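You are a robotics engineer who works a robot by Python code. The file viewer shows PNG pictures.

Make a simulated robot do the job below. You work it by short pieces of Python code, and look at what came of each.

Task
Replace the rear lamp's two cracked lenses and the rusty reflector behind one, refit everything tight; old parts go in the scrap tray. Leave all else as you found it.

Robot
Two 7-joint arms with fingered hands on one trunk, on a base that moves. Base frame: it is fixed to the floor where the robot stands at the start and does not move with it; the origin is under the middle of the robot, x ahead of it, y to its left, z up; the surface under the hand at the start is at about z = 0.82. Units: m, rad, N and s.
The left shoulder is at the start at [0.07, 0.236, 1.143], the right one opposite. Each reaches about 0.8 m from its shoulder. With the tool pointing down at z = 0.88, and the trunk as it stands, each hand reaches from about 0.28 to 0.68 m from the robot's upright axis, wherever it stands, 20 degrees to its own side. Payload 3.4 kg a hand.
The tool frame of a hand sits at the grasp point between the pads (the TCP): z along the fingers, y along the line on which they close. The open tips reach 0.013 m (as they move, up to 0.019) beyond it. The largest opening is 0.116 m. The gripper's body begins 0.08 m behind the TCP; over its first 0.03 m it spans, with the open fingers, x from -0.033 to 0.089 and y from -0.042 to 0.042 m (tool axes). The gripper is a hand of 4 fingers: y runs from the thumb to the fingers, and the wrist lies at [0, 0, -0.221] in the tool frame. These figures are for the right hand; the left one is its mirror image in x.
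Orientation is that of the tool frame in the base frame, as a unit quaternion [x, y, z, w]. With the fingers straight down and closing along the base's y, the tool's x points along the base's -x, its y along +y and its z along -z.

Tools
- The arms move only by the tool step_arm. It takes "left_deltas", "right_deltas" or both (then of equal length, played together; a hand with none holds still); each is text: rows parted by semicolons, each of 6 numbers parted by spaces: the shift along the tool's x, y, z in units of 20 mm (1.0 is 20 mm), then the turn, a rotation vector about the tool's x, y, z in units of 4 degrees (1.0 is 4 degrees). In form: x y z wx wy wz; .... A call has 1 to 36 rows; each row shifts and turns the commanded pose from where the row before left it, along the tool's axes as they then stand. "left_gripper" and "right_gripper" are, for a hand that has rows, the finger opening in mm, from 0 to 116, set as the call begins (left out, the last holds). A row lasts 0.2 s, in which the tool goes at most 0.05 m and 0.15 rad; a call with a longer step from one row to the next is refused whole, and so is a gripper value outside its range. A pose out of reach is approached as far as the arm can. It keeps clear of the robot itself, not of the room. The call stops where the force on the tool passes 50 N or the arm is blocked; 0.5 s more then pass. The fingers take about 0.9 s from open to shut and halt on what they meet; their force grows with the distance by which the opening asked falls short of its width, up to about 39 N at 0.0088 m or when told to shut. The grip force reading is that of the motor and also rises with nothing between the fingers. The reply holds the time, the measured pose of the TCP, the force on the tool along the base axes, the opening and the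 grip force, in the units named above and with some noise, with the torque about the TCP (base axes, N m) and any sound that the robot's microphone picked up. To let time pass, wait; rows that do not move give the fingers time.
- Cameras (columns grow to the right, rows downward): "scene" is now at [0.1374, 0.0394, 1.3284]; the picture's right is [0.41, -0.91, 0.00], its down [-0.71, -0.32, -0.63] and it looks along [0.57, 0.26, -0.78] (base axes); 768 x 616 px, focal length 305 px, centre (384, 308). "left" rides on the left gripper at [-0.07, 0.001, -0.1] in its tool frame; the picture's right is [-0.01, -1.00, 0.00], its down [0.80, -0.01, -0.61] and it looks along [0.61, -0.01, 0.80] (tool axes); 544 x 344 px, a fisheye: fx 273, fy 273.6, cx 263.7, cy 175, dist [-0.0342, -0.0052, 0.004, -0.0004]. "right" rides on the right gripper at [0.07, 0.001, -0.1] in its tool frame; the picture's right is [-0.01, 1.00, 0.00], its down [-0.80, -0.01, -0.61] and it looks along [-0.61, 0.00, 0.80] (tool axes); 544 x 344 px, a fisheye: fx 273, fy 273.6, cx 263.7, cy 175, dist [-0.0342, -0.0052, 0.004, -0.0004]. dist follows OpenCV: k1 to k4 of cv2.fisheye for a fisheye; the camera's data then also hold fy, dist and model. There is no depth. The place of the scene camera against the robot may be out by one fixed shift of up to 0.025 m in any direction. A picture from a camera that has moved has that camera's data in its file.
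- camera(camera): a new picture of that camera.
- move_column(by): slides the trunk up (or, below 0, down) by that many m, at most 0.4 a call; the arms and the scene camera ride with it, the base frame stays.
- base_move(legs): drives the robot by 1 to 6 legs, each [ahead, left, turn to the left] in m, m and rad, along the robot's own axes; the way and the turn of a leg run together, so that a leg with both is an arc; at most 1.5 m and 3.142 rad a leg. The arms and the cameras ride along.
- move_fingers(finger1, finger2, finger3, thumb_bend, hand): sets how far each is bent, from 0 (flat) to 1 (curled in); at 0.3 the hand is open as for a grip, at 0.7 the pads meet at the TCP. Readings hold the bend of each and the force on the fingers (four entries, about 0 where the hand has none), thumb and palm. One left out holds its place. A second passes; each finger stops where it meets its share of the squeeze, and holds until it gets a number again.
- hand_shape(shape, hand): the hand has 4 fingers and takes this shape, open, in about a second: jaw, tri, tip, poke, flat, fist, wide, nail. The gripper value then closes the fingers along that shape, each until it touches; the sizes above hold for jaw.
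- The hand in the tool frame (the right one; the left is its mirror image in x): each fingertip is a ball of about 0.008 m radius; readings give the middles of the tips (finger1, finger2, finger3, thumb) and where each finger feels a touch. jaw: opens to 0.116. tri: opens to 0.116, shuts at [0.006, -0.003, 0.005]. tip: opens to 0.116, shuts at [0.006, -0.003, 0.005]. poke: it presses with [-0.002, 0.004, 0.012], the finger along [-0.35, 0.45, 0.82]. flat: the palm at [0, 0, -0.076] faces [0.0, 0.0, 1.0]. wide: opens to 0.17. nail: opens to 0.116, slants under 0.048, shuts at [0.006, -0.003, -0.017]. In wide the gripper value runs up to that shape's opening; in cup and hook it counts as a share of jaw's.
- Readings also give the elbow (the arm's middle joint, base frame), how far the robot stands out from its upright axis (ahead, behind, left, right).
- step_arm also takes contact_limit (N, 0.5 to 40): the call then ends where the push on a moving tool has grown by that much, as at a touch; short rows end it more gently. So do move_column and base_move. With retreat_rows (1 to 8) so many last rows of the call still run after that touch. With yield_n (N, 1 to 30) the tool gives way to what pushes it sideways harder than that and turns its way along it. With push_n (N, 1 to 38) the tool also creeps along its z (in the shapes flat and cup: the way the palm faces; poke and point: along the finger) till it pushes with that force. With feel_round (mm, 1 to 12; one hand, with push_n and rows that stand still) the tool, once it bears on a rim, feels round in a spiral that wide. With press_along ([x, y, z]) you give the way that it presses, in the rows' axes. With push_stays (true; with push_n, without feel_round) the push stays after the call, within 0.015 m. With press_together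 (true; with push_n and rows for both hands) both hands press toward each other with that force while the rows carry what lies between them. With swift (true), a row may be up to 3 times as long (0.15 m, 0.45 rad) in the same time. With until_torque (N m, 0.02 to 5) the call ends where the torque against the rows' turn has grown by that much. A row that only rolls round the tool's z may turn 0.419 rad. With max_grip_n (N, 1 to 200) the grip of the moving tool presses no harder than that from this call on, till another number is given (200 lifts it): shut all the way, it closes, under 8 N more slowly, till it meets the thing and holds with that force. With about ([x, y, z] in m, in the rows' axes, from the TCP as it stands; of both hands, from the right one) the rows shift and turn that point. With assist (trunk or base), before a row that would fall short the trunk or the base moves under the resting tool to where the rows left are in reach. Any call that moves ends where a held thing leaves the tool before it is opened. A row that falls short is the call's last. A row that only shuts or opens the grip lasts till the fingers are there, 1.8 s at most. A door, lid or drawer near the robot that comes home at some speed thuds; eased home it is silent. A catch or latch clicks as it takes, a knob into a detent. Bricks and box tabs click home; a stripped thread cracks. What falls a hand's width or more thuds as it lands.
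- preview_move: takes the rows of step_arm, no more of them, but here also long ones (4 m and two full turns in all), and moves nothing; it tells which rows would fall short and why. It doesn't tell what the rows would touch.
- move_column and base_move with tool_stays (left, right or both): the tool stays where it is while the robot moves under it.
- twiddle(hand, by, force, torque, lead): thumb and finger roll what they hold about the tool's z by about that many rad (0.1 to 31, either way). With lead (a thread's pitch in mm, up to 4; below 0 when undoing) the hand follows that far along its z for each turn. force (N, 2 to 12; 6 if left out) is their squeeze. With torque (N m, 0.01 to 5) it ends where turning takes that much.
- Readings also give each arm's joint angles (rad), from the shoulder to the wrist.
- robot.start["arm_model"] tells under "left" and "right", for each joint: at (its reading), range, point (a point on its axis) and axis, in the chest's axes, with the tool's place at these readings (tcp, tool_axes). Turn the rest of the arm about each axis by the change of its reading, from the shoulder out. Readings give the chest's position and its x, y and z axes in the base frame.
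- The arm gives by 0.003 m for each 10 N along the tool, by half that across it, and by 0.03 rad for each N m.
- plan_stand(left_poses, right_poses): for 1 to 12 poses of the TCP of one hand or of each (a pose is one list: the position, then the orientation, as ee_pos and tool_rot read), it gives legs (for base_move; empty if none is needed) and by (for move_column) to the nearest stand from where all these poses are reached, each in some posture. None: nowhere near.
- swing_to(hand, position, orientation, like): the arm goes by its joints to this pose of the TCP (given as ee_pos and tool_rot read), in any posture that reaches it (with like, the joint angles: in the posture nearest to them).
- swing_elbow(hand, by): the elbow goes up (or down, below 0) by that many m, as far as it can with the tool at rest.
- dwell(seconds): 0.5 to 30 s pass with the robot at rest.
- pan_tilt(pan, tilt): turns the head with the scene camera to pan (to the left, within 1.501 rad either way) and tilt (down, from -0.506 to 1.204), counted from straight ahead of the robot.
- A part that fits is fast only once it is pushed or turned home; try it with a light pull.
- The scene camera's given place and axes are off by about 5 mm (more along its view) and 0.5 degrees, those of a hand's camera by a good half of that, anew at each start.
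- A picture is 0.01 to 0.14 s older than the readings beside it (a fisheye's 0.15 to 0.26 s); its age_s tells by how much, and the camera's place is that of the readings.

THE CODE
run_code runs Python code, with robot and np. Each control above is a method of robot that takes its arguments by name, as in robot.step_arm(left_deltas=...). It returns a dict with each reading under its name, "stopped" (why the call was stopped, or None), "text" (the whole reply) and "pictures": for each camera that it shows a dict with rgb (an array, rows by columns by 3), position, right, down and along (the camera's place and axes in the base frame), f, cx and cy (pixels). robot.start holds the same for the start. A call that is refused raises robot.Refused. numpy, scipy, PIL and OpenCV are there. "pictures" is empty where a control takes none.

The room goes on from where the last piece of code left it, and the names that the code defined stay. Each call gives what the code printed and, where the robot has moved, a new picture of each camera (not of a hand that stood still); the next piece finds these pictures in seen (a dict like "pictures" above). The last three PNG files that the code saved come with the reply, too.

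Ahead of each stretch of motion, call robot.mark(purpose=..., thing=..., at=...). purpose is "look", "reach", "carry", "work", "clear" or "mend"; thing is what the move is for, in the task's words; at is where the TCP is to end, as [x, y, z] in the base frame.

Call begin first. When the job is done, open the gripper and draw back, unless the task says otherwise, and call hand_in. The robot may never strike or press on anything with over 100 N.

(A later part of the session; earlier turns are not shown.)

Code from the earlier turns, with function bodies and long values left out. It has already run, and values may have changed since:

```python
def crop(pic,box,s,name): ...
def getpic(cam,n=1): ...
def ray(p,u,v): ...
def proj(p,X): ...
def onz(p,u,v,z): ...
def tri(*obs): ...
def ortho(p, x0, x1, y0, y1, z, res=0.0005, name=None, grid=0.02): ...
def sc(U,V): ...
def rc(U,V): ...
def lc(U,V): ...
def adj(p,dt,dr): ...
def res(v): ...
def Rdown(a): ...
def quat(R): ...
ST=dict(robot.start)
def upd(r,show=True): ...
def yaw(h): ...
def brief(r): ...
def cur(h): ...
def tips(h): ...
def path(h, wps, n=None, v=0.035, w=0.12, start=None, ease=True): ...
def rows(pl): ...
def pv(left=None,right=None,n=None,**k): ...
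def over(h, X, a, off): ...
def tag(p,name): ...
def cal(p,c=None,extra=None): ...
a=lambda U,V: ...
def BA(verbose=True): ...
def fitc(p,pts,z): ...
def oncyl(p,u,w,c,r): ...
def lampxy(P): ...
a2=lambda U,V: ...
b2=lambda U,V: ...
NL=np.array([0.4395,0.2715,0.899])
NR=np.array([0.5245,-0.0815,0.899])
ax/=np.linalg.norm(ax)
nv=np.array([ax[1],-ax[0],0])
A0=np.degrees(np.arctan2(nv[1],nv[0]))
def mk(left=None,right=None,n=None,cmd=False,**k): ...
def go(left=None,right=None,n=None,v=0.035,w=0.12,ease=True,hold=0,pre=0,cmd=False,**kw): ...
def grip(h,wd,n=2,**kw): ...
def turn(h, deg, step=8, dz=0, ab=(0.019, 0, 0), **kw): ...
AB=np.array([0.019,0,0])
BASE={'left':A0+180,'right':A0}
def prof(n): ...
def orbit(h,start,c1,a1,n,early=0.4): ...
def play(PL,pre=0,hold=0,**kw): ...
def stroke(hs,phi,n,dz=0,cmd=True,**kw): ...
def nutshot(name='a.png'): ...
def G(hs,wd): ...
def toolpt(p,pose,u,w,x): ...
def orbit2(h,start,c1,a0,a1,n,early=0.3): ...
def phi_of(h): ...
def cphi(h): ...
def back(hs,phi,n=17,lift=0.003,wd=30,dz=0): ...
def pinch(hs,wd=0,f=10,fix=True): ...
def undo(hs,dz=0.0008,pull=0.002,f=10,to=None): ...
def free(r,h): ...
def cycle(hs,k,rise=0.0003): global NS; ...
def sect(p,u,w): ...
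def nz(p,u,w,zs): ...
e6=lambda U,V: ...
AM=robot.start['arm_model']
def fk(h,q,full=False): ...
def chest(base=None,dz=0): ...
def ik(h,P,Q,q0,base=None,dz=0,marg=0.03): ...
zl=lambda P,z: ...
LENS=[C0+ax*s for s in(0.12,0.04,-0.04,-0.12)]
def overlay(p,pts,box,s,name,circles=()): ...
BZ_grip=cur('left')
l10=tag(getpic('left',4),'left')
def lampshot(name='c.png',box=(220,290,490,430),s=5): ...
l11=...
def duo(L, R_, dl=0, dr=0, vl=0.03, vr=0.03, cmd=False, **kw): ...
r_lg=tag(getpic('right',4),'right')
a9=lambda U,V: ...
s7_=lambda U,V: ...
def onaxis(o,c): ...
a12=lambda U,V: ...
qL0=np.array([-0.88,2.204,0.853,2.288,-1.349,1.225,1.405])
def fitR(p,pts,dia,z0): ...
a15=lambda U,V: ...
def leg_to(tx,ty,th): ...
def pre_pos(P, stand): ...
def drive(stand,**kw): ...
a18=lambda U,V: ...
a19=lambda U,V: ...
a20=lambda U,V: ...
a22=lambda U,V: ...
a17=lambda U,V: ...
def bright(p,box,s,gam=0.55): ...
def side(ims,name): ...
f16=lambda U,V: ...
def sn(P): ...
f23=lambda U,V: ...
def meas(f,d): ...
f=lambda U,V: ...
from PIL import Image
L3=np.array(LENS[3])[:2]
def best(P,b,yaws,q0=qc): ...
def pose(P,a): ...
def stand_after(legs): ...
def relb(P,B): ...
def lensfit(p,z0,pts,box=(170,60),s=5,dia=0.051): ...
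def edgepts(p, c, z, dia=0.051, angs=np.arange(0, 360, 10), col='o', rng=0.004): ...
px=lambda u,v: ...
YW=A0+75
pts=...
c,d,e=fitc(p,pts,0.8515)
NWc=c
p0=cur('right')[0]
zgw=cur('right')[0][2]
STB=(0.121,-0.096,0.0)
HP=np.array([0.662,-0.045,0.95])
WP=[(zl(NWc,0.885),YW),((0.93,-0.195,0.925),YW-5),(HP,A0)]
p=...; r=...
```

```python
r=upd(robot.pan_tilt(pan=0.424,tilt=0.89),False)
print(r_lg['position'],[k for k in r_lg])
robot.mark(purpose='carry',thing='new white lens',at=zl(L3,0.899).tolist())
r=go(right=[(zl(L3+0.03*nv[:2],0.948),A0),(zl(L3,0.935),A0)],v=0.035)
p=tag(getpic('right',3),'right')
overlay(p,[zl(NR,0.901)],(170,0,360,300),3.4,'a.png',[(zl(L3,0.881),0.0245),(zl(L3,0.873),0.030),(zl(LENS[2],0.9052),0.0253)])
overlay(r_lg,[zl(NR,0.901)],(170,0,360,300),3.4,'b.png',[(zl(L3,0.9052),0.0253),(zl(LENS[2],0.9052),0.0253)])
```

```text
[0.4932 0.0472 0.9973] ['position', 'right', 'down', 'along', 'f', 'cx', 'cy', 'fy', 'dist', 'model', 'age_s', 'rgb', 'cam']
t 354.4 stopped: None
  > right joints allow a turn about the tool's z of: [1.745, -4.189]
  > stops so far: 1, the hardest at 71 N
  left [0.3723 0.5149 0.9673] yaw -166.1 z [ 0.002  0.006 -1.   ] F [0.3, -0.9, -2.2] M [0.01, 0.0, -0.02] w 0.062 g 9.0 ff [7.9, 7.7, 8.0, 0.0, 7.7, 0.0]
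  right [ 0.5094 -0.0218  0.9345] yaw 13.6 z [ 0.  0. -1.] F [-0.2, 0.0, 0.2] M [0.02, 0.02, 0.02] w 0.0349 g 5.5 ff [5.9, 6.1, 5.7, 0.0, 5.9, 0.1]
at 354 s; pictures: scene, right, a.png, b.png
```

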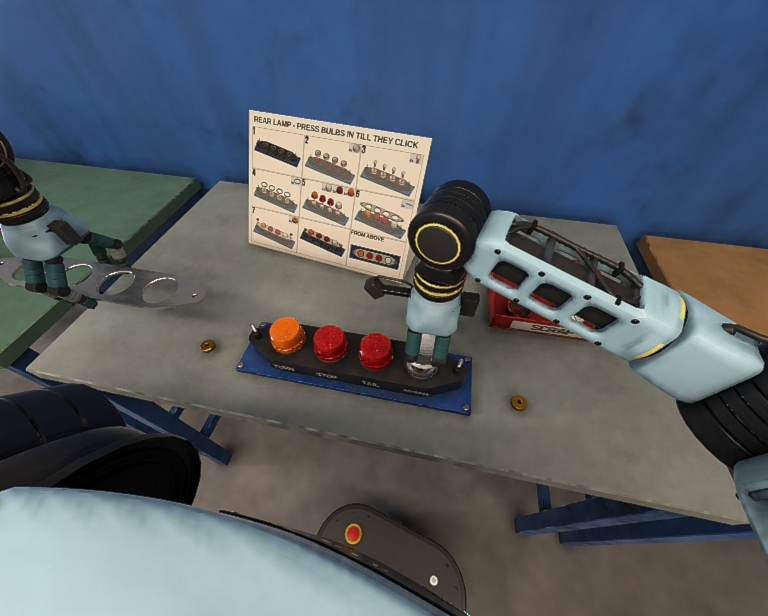

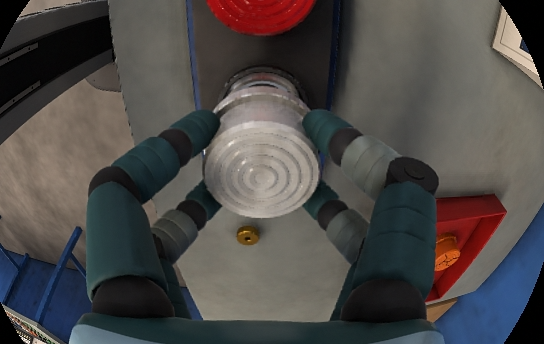

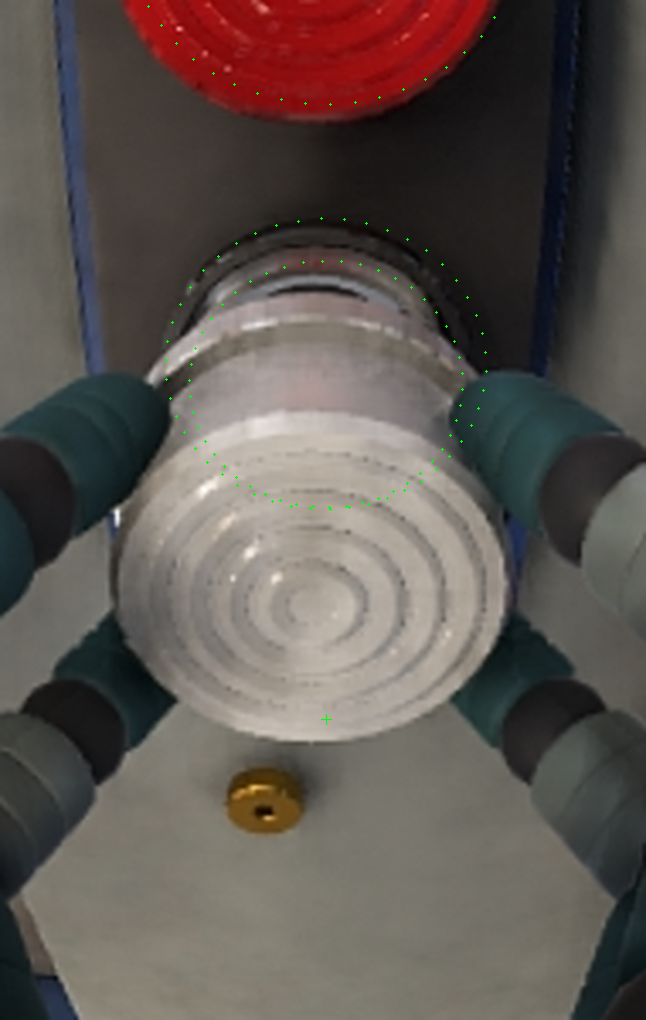

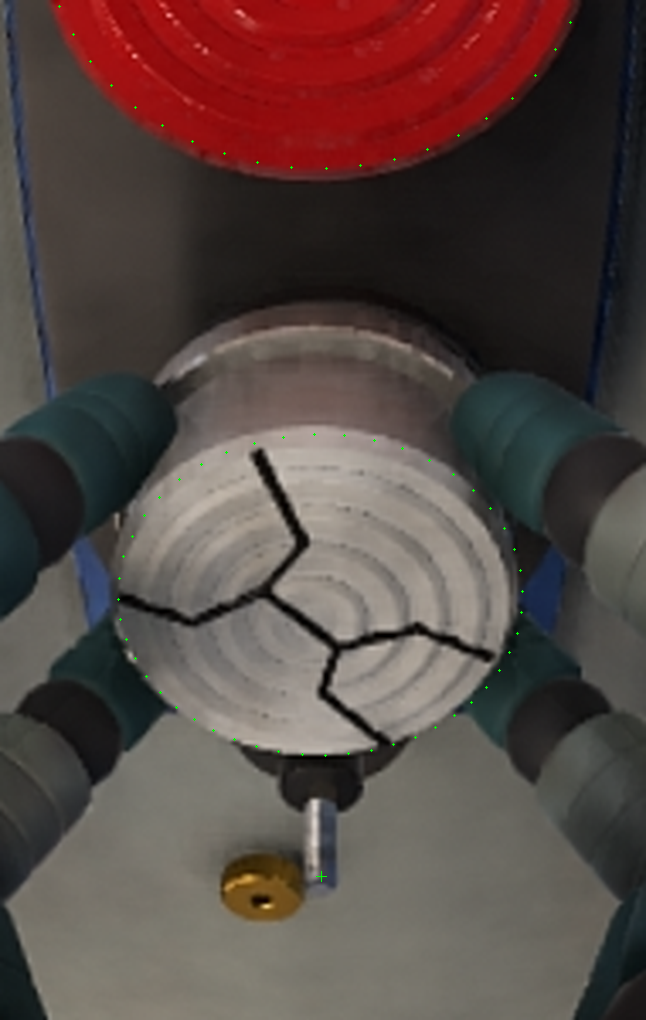

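```python
T4=L3-0.0011*nv[:2]-0.0013*ax[:2]
r=go(right=[(zl(T4,0.922),A0),(zl(T4,0.9095),A0)],v=0.012,contact_limit=4)
p=tag(getpic('right',3),'right')
overlay(p,[zl(NR,0.901)],(170,0,360,300),3.4,'a.png',[(zl(L3,0.873),0.030),(zl(LENS[2],0.9052),0.0253)])
A=Image.fromarray(r_lg['rgb']).crop((232,215,292,275)).resize((600,600),Image.LANCZOS);B=Image.fromarray(p['rgb']).crop((232,215,292,275)).resize((600,600),Image.LANCZOS)
W=Image.new('RGB',(1200,600));W.paste(A,(0,0));W.paste(B,(600,0));W.save('b.png')
for nm,pp in (('old',r_lg),('new',p)):
    E=edgepts(pp,LENS[2],0.9052,angs=np.arange(-140,-10,5));print(nm,fitc(pp,E,0.9052),sn(fitc(pp,E,0.9052)[0]))
```

```text
t 356.1 stopped: None
  > right joints allow a turn about the tool's z of: [1.745, -4.189]
  > stops so far: 1, the hardest at 71 N
  left [0.3723 0.5148 0.9673] yaw -166.1 z [ 0.002  0.006 -1.   ] F [0.4, 0.5, -1.6] M [0.0, -0.03, 0.0] w 0.062 g 9.3 ff [8.0, 7.6, 8.1, 0.0, 7.6, 0.0]
  right [ 0.5089 -0.0246  0.9096] yaw 13.6 z [ 0.  0. -1.] F [0.4, -0.9, -0.9] M [0.0, -0.02, 0.02] w 0.0349 g 5.1 ff [6.0, 6.0, 5.7, 0.0, 5.9, 0.0]
old (array([0.4905, 0.0555]), np.float64(0.0507), np.float64(0.00019)) [-0.0404 -0.001 ]
new (array([0.4905, 0.0565]), np.float64(0.0505), np.float64(0.00019)) [-0.0394 -0.0007]
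at 356 s; pictures: scene, right, a.png, b.png
```

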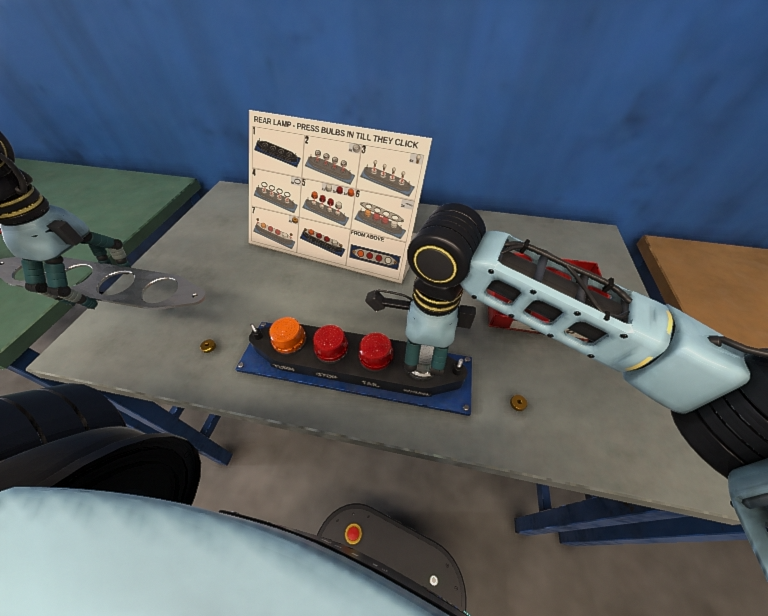

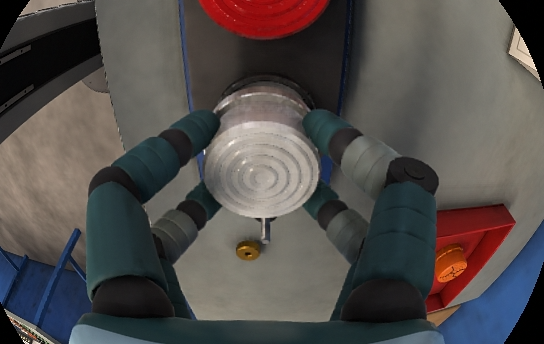

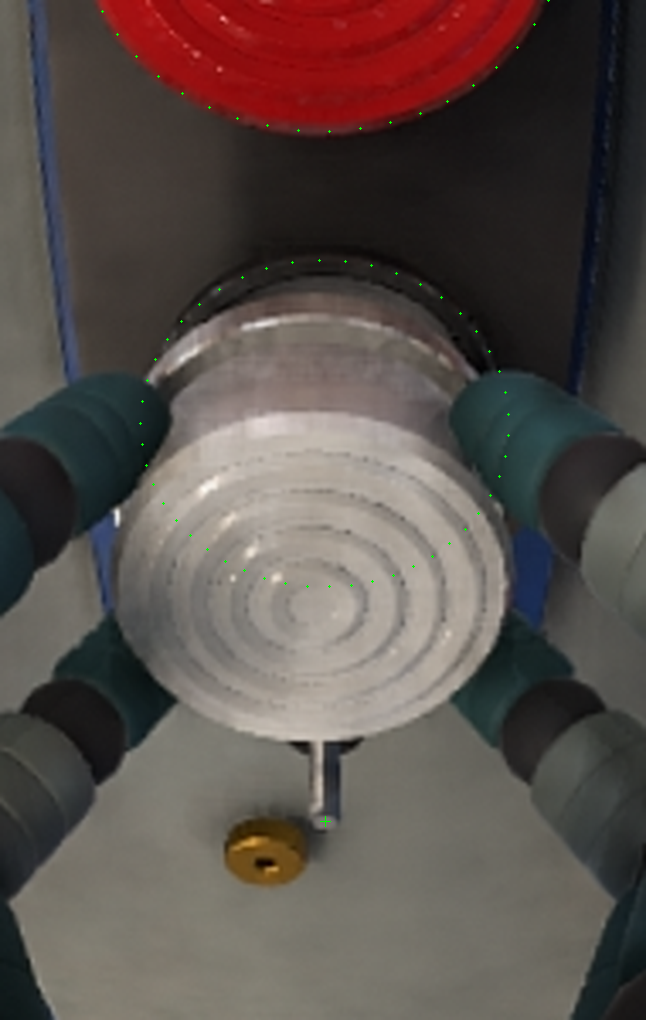

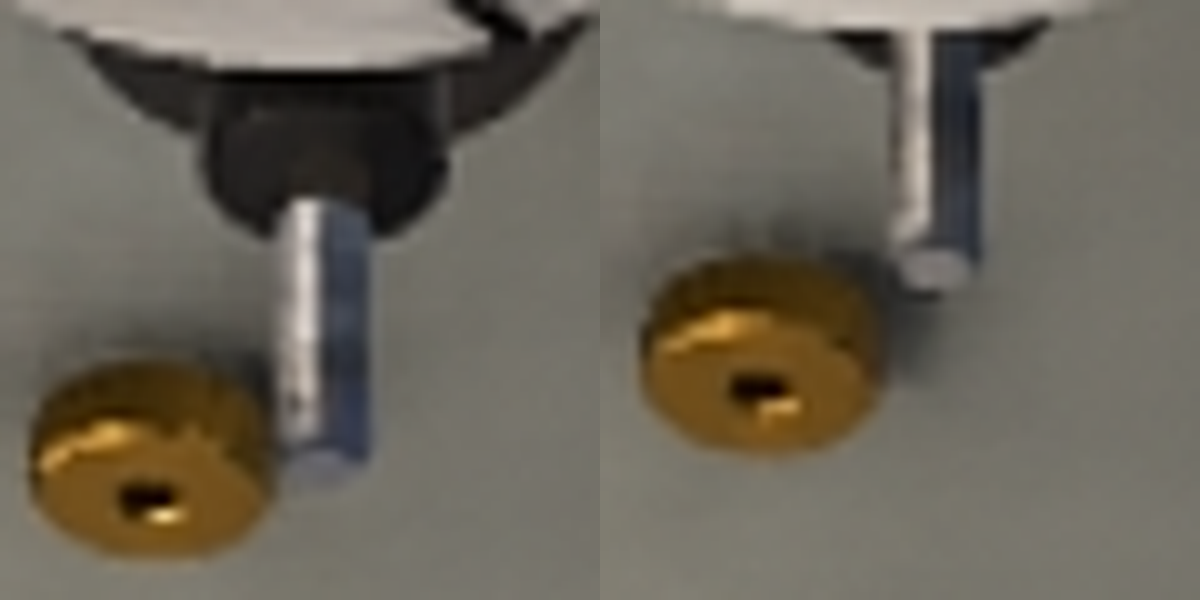

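```python
px=lambda u,v:(170+u/3.4,v/3.4)
old_top=[(113,600),(140,675),(220,737),(315,755),(410,737),(490,675),(516,595),(315,426)]
new_top=[(112,590),(140,665),(218,724),(312,742),(408,724),(485,662),(510,585),(312,411)]
co=fitc(r_lg,[(0,)+px(*u) for u in old_top],0.9052);zt=cur('right')[0][2]+(0.8515-zgw);cn=fitc(p,[(0,)+px(*u) for u in new_top],zt)
so=onz(cal(r_lg),232+32.2,215+46.7,0.901);s2=onz(cal(p),232+33.6,215+27,0.901)
print(co,cn,zt,so,s2)
print('need by red',(co[0]-[0.4905,0.0555])-(cn[0]-[0.4905,0.0565]),'by stud',(co[0]-so[:2])-(cn[0]-s2[:2]))
fo=onz(cal(r_lg),*px(318,303),0.8745);fn=onz(cal(p),*px(315,292),zt-0.0307);print('flange',fo-fn+[0,0.001,0])
```

```text
(array([ 0.5092, -0.0215]), np.float64(0.051), np.float64(0.00026)) (array([ 0.5084, -0.0224]), np.float64(0.0507), np.float64(0.00031)) 0.9152 [ 0.5253 -0.0854  0.901 ] [ 0.5245 -0.082   0.901 ]
need by red [0.0008 0.002 ] by stud [0.     0.0045]
flange [ 0.0006  0.002  -0.01  ]
at 356 s; pictures: none, as the robot has not moved
```

```python
p0=cur('right')[0];T4=p0[:2]+[0.0006,0.0021]
r=go(right=[(zl(T4,0.9078),A0),(zl(T4,0.8975),A0)],n=8,ease=False,contact_limit=5)
p=tag(getpic('right',3),'right');crop(p,(170,0,360,300),3.4,'a.png')
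ps=lampshot('b.png')
```

```text
t 358.3 stopped: None
  > right joints allow a turn about the tool's z of: [1.745, -4.189]
  > stops so far: 1, the hardest at 71 N
  left [0.3722 0.5147 0.9674] yaw -166.1 z [ 0.002  0.006 -1.   ] F [-0.5, -1.3, -2.2] M [-0.01, -0.01, 0.01] w 0.062 g 8.6 ff [7.8, 7.7, 8.0, 0.0, 7.5, 0.0]
  right [ 0.5092 -0.0219  0.8986] yaw 13.2 z [ 0.    -0.003 -1.   ] F [-0.4, -0.2, 0.7] M [0.0, 0.0, 0.0] w 0.0349 g 5.6 ff [5.9, 6.0, 5.8, 0.0, 6.0, 0.0]
at 358 s; pictures: scene, right, a.png, b.png
```

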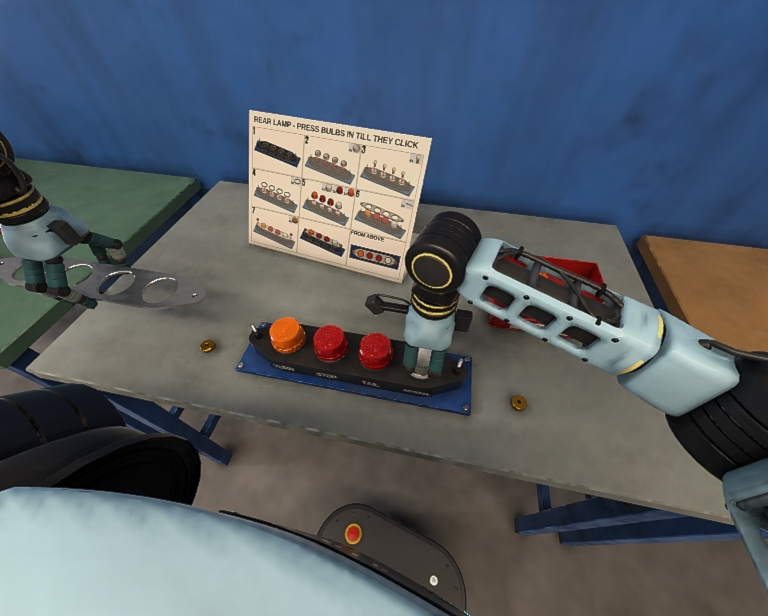

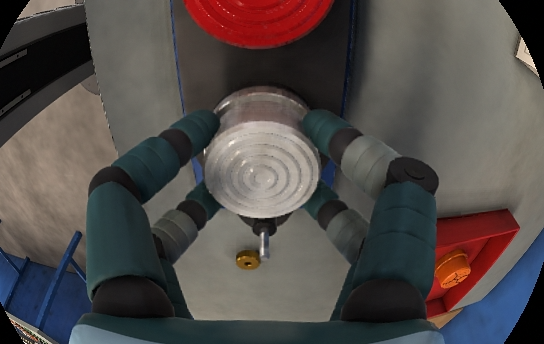

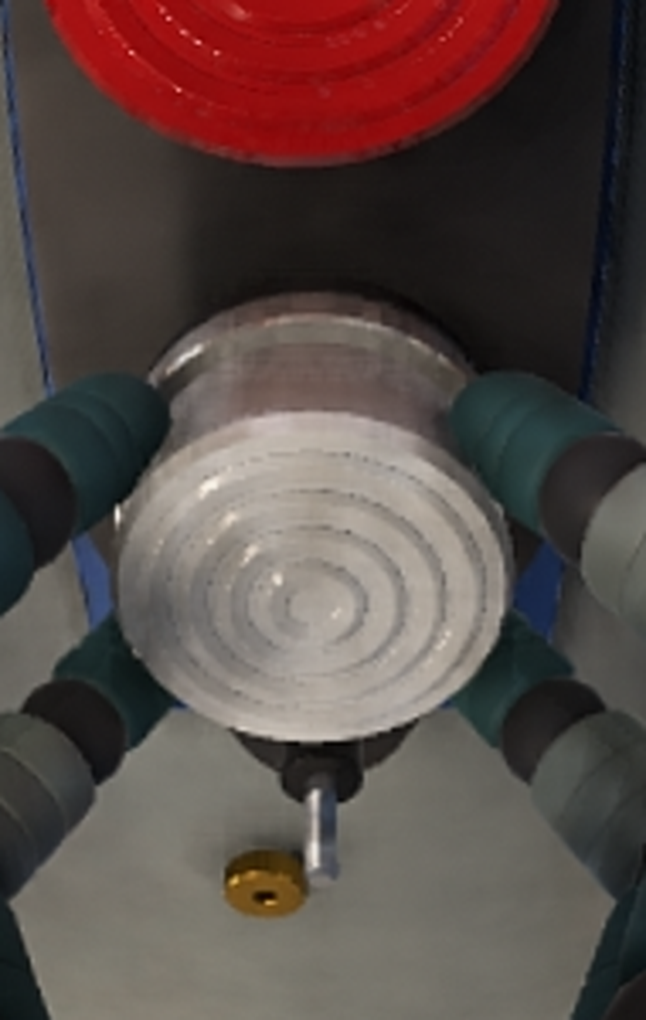

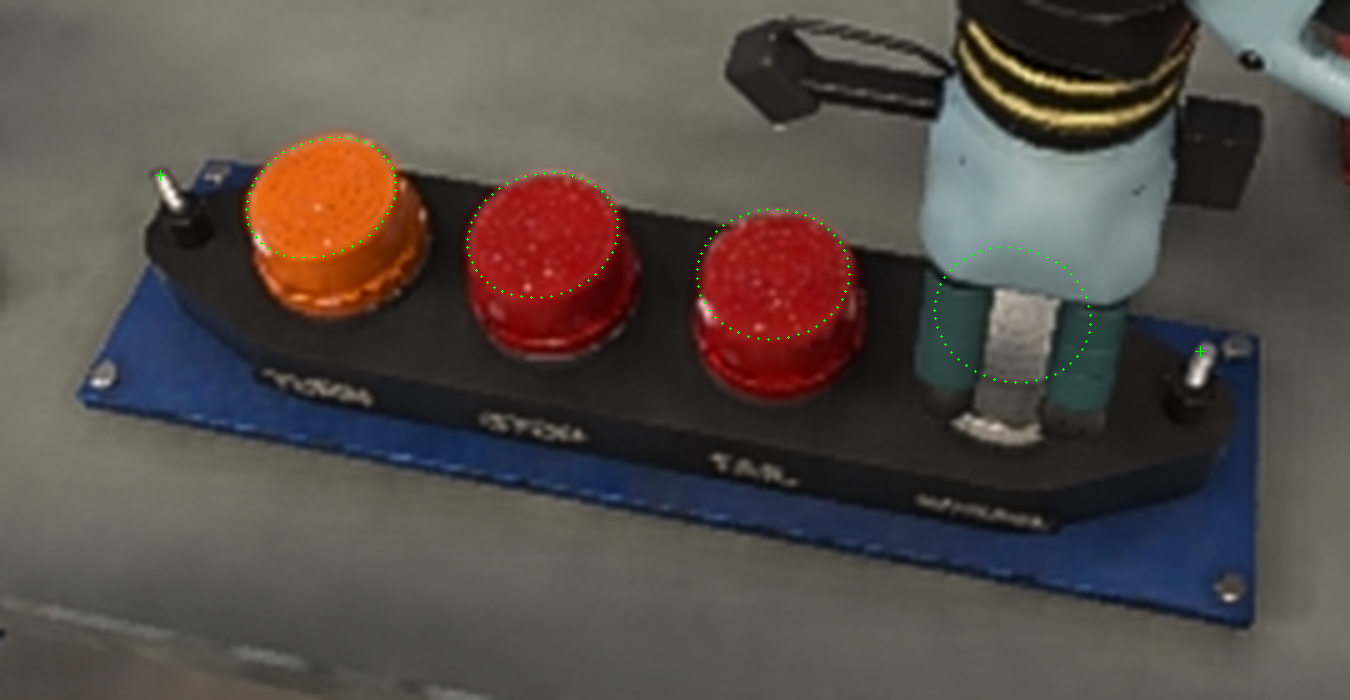

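```python
qLc=np.array(ST['left_joint angles']);qRc=np.array(ST['right_joint angles']);print(qLc,qRc,qL0, AM['left']['range'])
Bn=ST['robot x, y, heading']
for B in (Bn,(0,0,0)):
  for h,q0,N in (('left',qLc,NL),('right',qRc,NR)):
    print(B,h)
    for phi in (-180,-140,-105,0,105,140,180):
        a=BASE[h]+phi;q=q0.copy()
        q,e,el=ik(h,over(h,zl(N,0.903),BASE[h],AB),Rdown(BASE[h]),q,base=B,marg=0.03)
        q[6]+=np.radians(phi)*(-1)
        q,e,el=ik(h,over(h,zl(N,0.903),a,AB),Rdown(a),q,base=B,marg=0.03)
        print('  ',phi,round(e,4),np.round(q,2),np.round(el,3))
```

```text
[-0.85   1.098  1.3    1.737 -1.84   1.99  -0.087] [ 1.33   0.075 -1.408  1.604  1.332 -1.719  1.271] [-0.88   2.204  0.853  2.288 -1.349  1.225  1.405] [[-1.15192, 2.96706], [-0.40143, 2.56563], [-2.56563, 2.56563], [0.03491, 2.51327], [-2.86234, 2.86234], [-2.00713, 2.00713], [-3.00197, 3.00197]]
[0.1152, -0.0965, 0.009] left
   -180 0.0913 [-1.12  1.09  1.06  2.18 -1.36  1.32  2.97] [0.092 0.393 1.086]
   -140 0.1402 [-1.12  0.72  0.93  2.19 -1.18  0.96  2.97] [0.016 0.336 1.046]
   -105 0.0 [-1.05  1.49  0.99  2.23  1.51 -1.55  2.13] [0.189 0.414 1.131]
   0 0.0 [-0.97  1.34  0.96  2.28 -1.68  1.64  0.74] [0.156 0.411 1.108]
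   105 0.0478 [-0.24  2.4  -0.12  2.48 -1.57  0.88 -2.97] [0.254 0.327 1.332]
   140 0.0 [-0.99  1.41  0.95  2.36 -1.67  1.6  -2.96] [0.171 0.413 1.118]
   180 0.0 [-0.98  1.47  0.93  2.31 -1.65  1.57 -2.26] [0.185 0.414 1.127]
[0.1152, -0.0965, 0.009] right
   -180 0.0702 [ 0.12 -0.37 -0.59  2.08 -0.3  -1.98  2.97] [ 0.239 -0.218  0.899]
   -140 0.0544 [ 0.39 -0.01 -0.67  2.06  0.36 -1.98  2.97] [ 0.312 -0.31   0.9  ]
   -105 0.0013 [ 1.04  0.19 -1.11  1.79  1.09 -1.98  2.97] [ 0.428 -0.356  1.015]
   0 0.0 [ 1.32  0.32 -1.37  1.75  1.36 -1.73  1.16] [ 0.448 -0.391  1.083]
   105 0.0 [ 1.34  0.22 -1.38  1.62  1.35 -1.72 -0.7 ] [ 0.453 -0.362  1.086]
   140 0.0 [ 1.34  0.2  -1.38  1.62  1.35 -1.72 -1.28] [ 0.454 -0.356  1.086]
   180 0.0 [ 1.33  0.2  -1.39  1.67  1.35 -1.73 -1.94] [ 0.453 -0.358  1.084]
(0, 0, 0) left
   -180 0.053 [-0.54  2.54 -0.04  1.98 -0.13  0.54  2.97] [0.207 0.392 1.322]
   -140 0.0 [-0.85  2.33  0.6   1.88  1.95 -1.08  1.67] [0.234 0.423 1.258]
   -105 0.0 [-0.85  2.31  0.59  1.86  1.95 -1.09  2.24] [0.231 0.427 1.255]
   0 0.0 [-0.8   2.17  0.58  1.95 -1.29  1.14  0.95] [0.206 0.452 1.243]
   105 0.0311 [-0.81  2.22  0.63  2.18 -1.57  1.13 -2.97] [0.214 0.443 1.25 ]
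   140 0.0 [-0.9   2.21  0.71  1.99 -1.32  1.17 -2.77] [0.221 0.444 1.237]
   180 0.0 [-0.87  2.29  0.64  1.93 -1.24  1.11 -2.12] [0.23  0.43  1.252]
(0, 0, 0) right
   -180 0.0616 [ 1.38 -0.37  0.48  0.26 -0.46 -1.98  2.97] [ 0.328 -0.15   1.119]
   -140 0.0131 [ 0.99  0.22 -0.8   1.45  0.88 -1.98  2.97] [ 0.306 -0.275  1.01 ]
   -105 0.0 [ 1.36  0.43 -1.35  1.49  1.37 -1.69  2.62] [ 0.325 -0.325  1.095]
   0 0.0 [ 1.37  0.43 -1.35  1.39  1.37 -1.68  0.69] [ 0.325 -0.325  1.098]
   105 0.0 [ 1.39  0.32 -1.35  1.26  1.36 -1.67 -1.16] [ 0.334 -0.295  1.101]
   140 0.0 [ 1.38  0.31 -1.36  1.29  1.36 -1.67 -1.73] [ 0.334 -0.294  1.1  ]
   180 0.0 [ 1.38  0.34 -1.35  1.37  1.36 -1.68 -2.38] [ 0.332 -0.301  1.098]
at 358 s; pictures: none, as the robot has not moved
```

```python
p0=cur('right')[0]
robot.mark(purpose='clear',thing='new white lens',at=zl(p0,0.935).tolist())
r=go(right=[(zl(p0,0.932),A0)],n=5,pre=2,right_gripper=58)
pw=tag(getpic('right',3),'right')
overlay(pw,[zl(NR,0.901)],(170,0,360,300),3.4,'a.png',[(zl(L3,0.9052),0.0253),(zl(LENS[2],0.9052),0.0253)])
print(BZ_grip)
crop(l10,(0,0,544,344),2,'b.png');crop(l11,(0,0,544,344),2,'c.png')
print(l10['position'],l11['position'])
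```

```text
t 361.0 stopped: None
  > right joints allow a turn about the tool's z of: [1.745, -4.189]
  > stops so far: 1, the hardest at 71 N
  left [0.3723 0.5149 0.9673] yaw -166.1 z [ 0.002  0.006 -1.   ] F [-0.6, 0.0, -1.8] M [-0.03, 0.06, -0.02] w 0.062 g 9.0 ff [7.9, 7.7, 8.1, 0.0, 7.6, 0.1]
  right [ 0.5102 -0.0224  0.9328] yaw 13.6 z [-0.003  0.005 -1.   ] F [-0.1, -0.2, 0.9] M [-0.01, 0.0, -0.01] w 0.0584 g 0.1 ff [0.0, 0.0, 0.0, 0.0, 0.1, 0.0]
(array([0.4826, 0.0964, 0.8832]), array([[ 0.2332, -0.9724, -0.0007],
       [-0.9724, -0.2332,  0.0056],
       [-0.0056, -0.0007, -1.    ]]))
[0.4646 0.1619 0.9836] [0.4658 0.1627 1.0149]
at 361 s; pictures: scene, right, a.png, b.png, c.png
```

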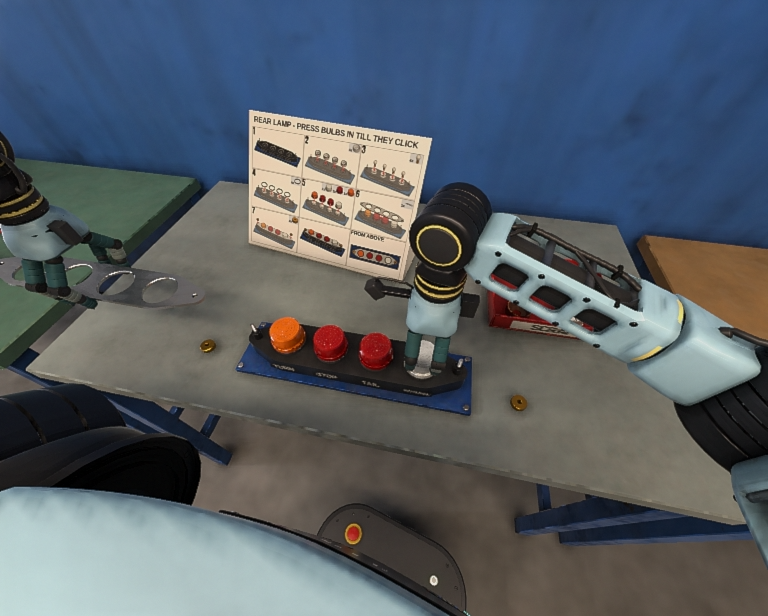

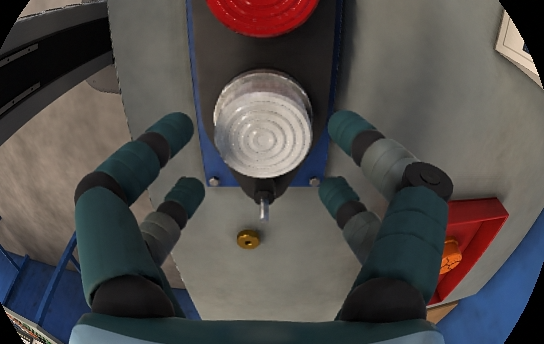

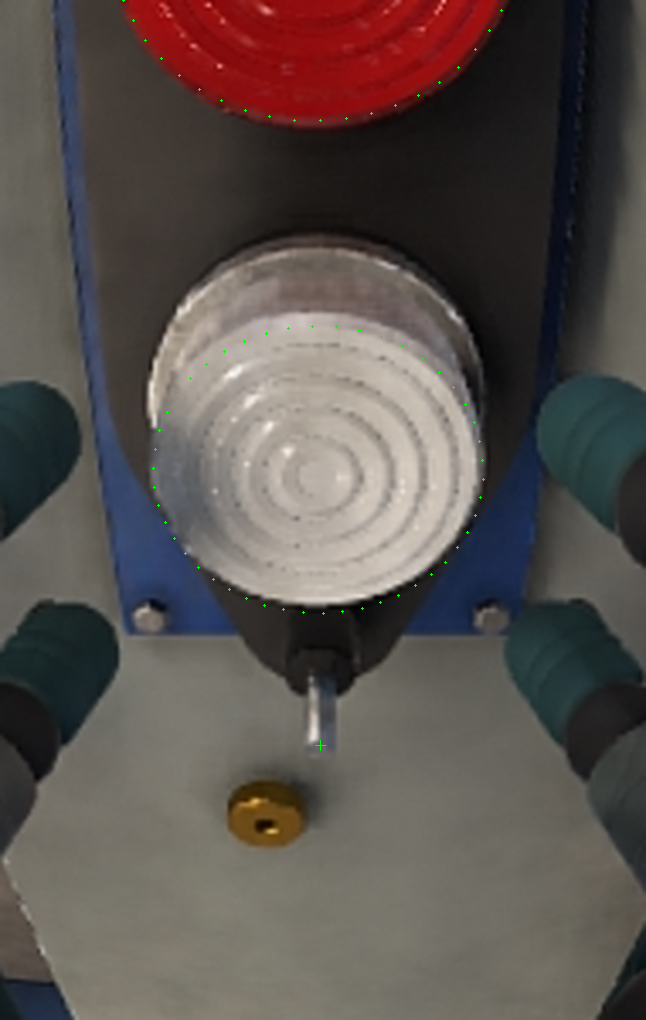

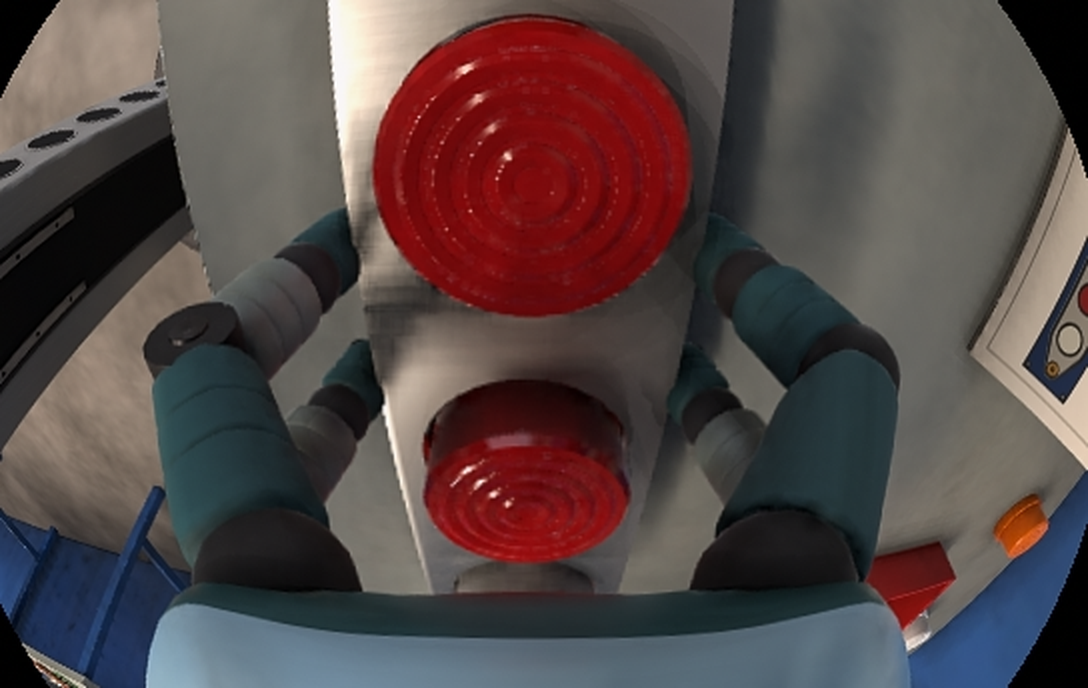

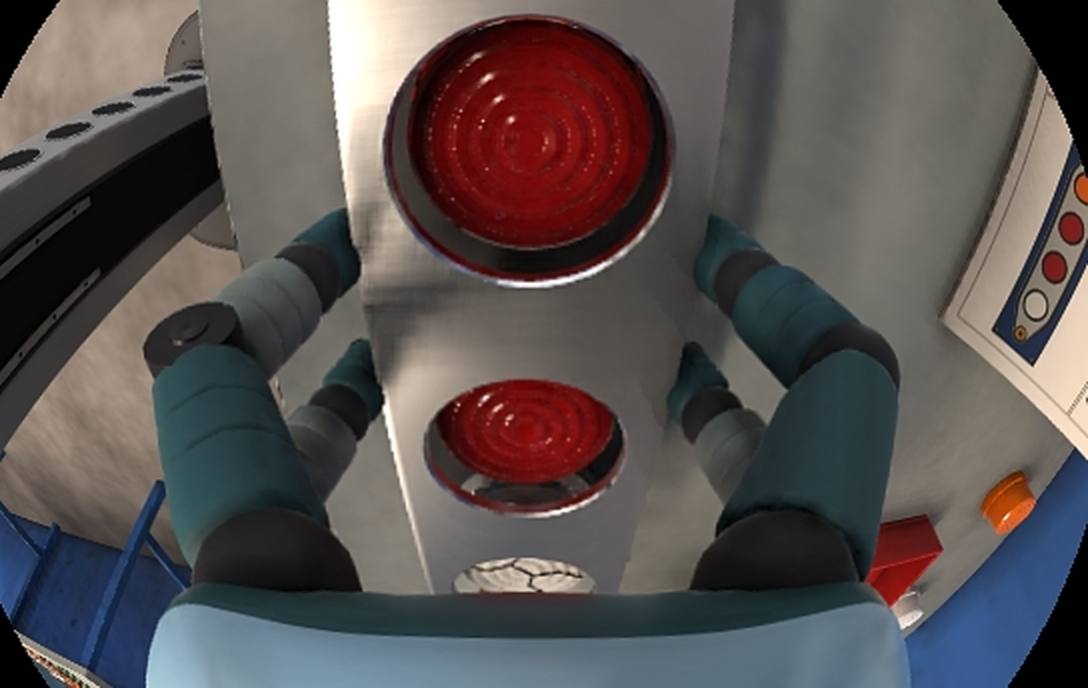

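```python
NRt=onz(cal(pw),248,241.8,0.8305);print(NRt)
NRt=np.array([0.535,-0.195])*0.5+NRt[:2]*0.5
PHS={'left':(105,-105),'right':(110,-98)}
YR=BASE['right']+PHS['right'][0]
Pr=over('right',zl(NRt,0.875),YR,AB)
BZ=BZ_grip[0].copy();YB=A0+180
Lw=[(zl(BZ[:2]+0.04*ax[:2],0.945),YB),(zl(BZ,0.925),YB)]
Rw=[(zl(L3-0.06*ax[:2],0.94),A0+35),(zl(Pr[:2]+0.02*ax[:2],0.905),YR-10),(Pr,YR)]
pv(left=Lw,right=Rw)
robot.mark(purpose='carry',thing='bezel',at=BZ.tolist())
r=duo(Lw,Rw,dl=2,vl=0.032,vr=0.035,right_gripper=42)
pl=tag(getpic('left',3),'left');crop(pl,(0,0,544,344),2,'a.png')
ps=lampshot('b.png')
```

```text
[ 0.5316 -0.1941  0.8305]
every row is in reach
left fingertips at the last pose, as now bent (base frame): [[0.44, 0.106, 0.92], [0.449, 0.069, 0.92], [0.526, 0.088, 0.919], [0.517, 0.124, 0.92]]
right fingertips at the last pose, as now bent (base frame): [[0.513, -0.163, 0.869], [0.544, -0.142, 0.869], [0.585, -0.204, 0.869], [0.554, -0.225, 0.869]]
t 366.2 stopped: None
  > left joints allow a turn about the tool's z of: [4.363, -1.745]
  > right joints allow a turn about the tool's z of: [4.014, -2.094]
  > stops so far: 1, the hardest at 71 N
  left [0.4829 0.0957 0.923 ] yaw -166.6 z [ 0.004 -0.001 -1.   ] F [-0.3, -0.7, -1.9] M [-0.01, -0.01, 0.04] w 0.0612 g 8.8 ff [7.6, 7.5, 7.9, 0.0, 7.2, 0.0]
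  right [ 0.5488 -0.1843  0.8743] yaw 123.4 z [ 0.  0. -1.] F [1.0, 1.1, 0.4] M [0.01, 0.02, 0.02] w 0.0411 g 0.0 ff [0.0, 0.0, 0.1, 0.1, 0.0, 0.0]
at 366 s; pictures: scene, right, left, a.png, b.png
```

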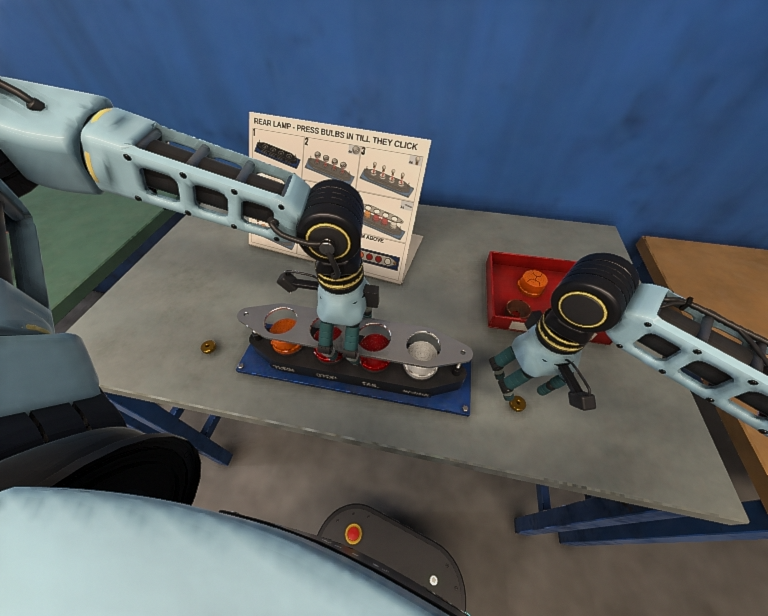

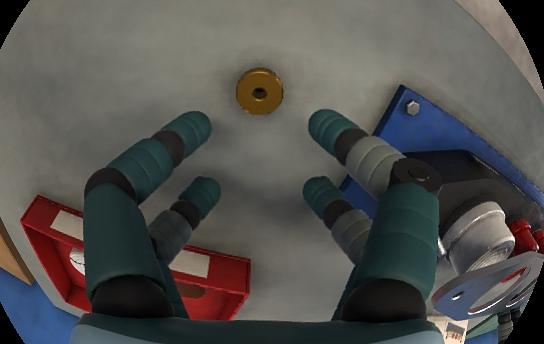

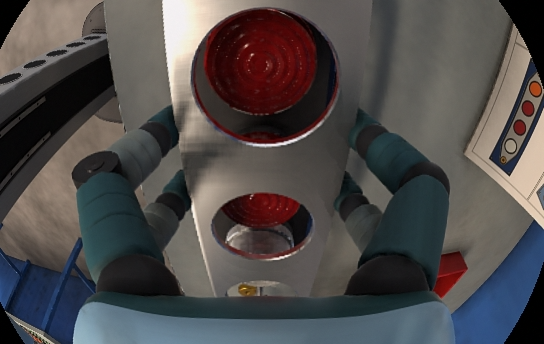

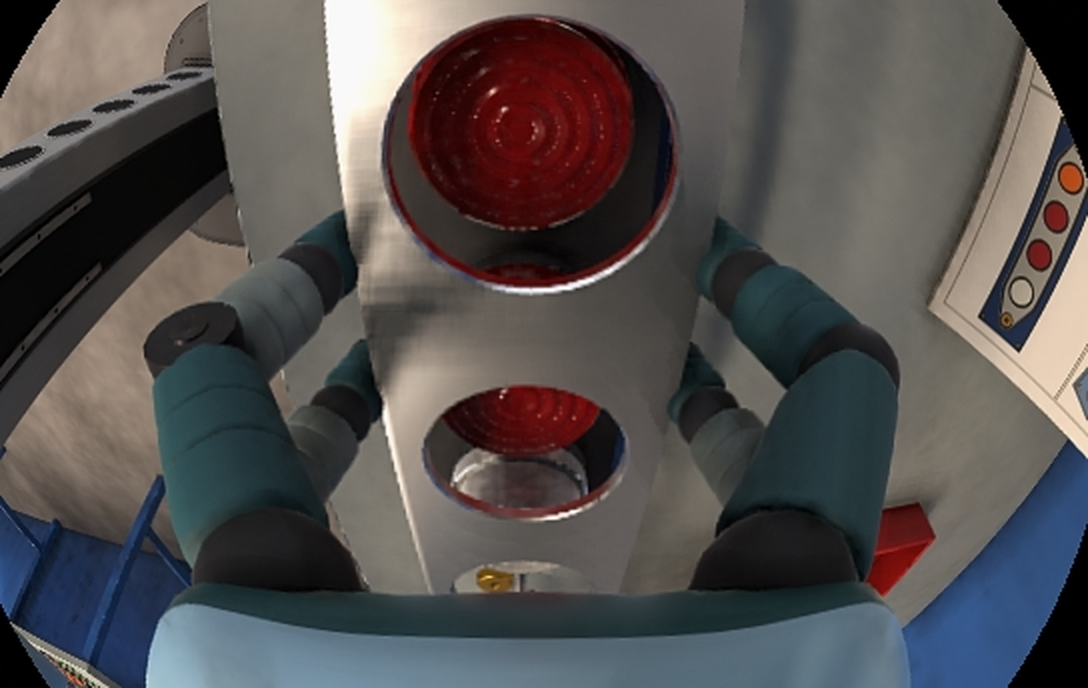

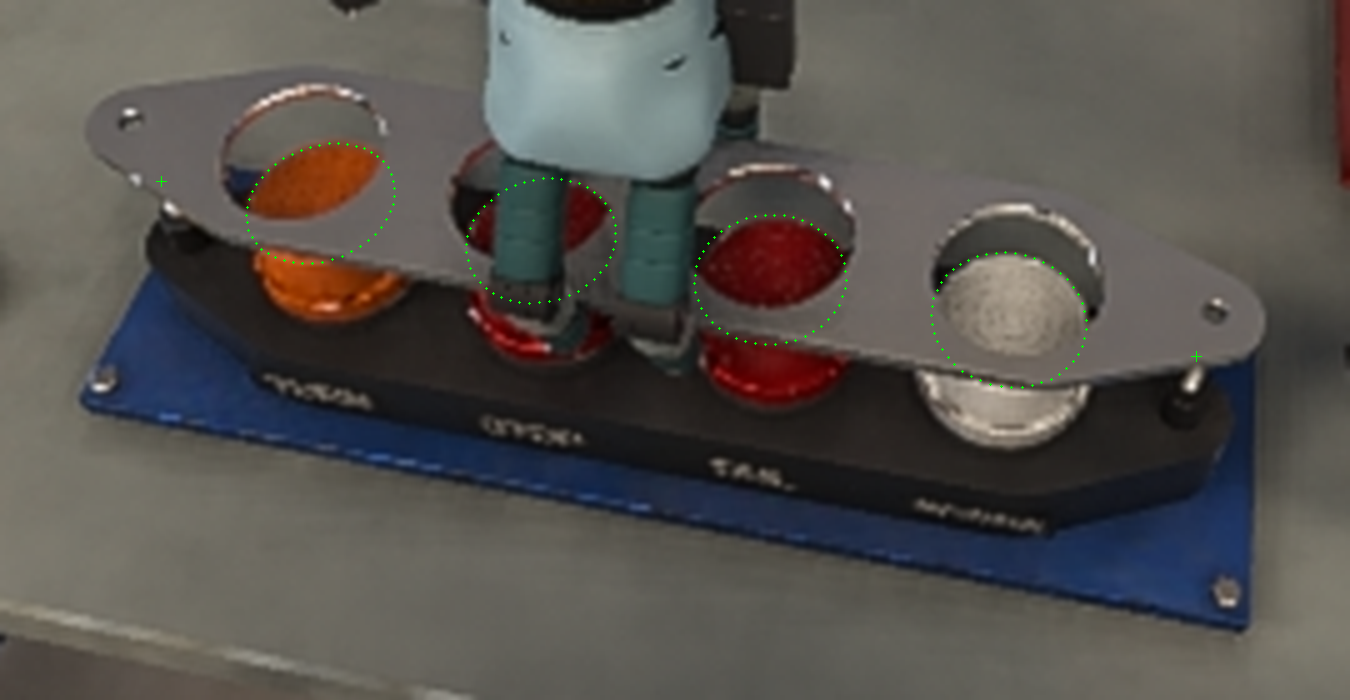

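```python
pl=tag(getpic('left',5),'left')
crop(pl,(180,0,350,300),4,'a.png');crop(l11,(180,0,350,300),4,'b.png')
pr=tag(getpic('right',4),'right');crop(pr,(420,170,544,344),6,'c.png')
```

```text
at 366 s; pictures: a.png, b.png, c.png
```

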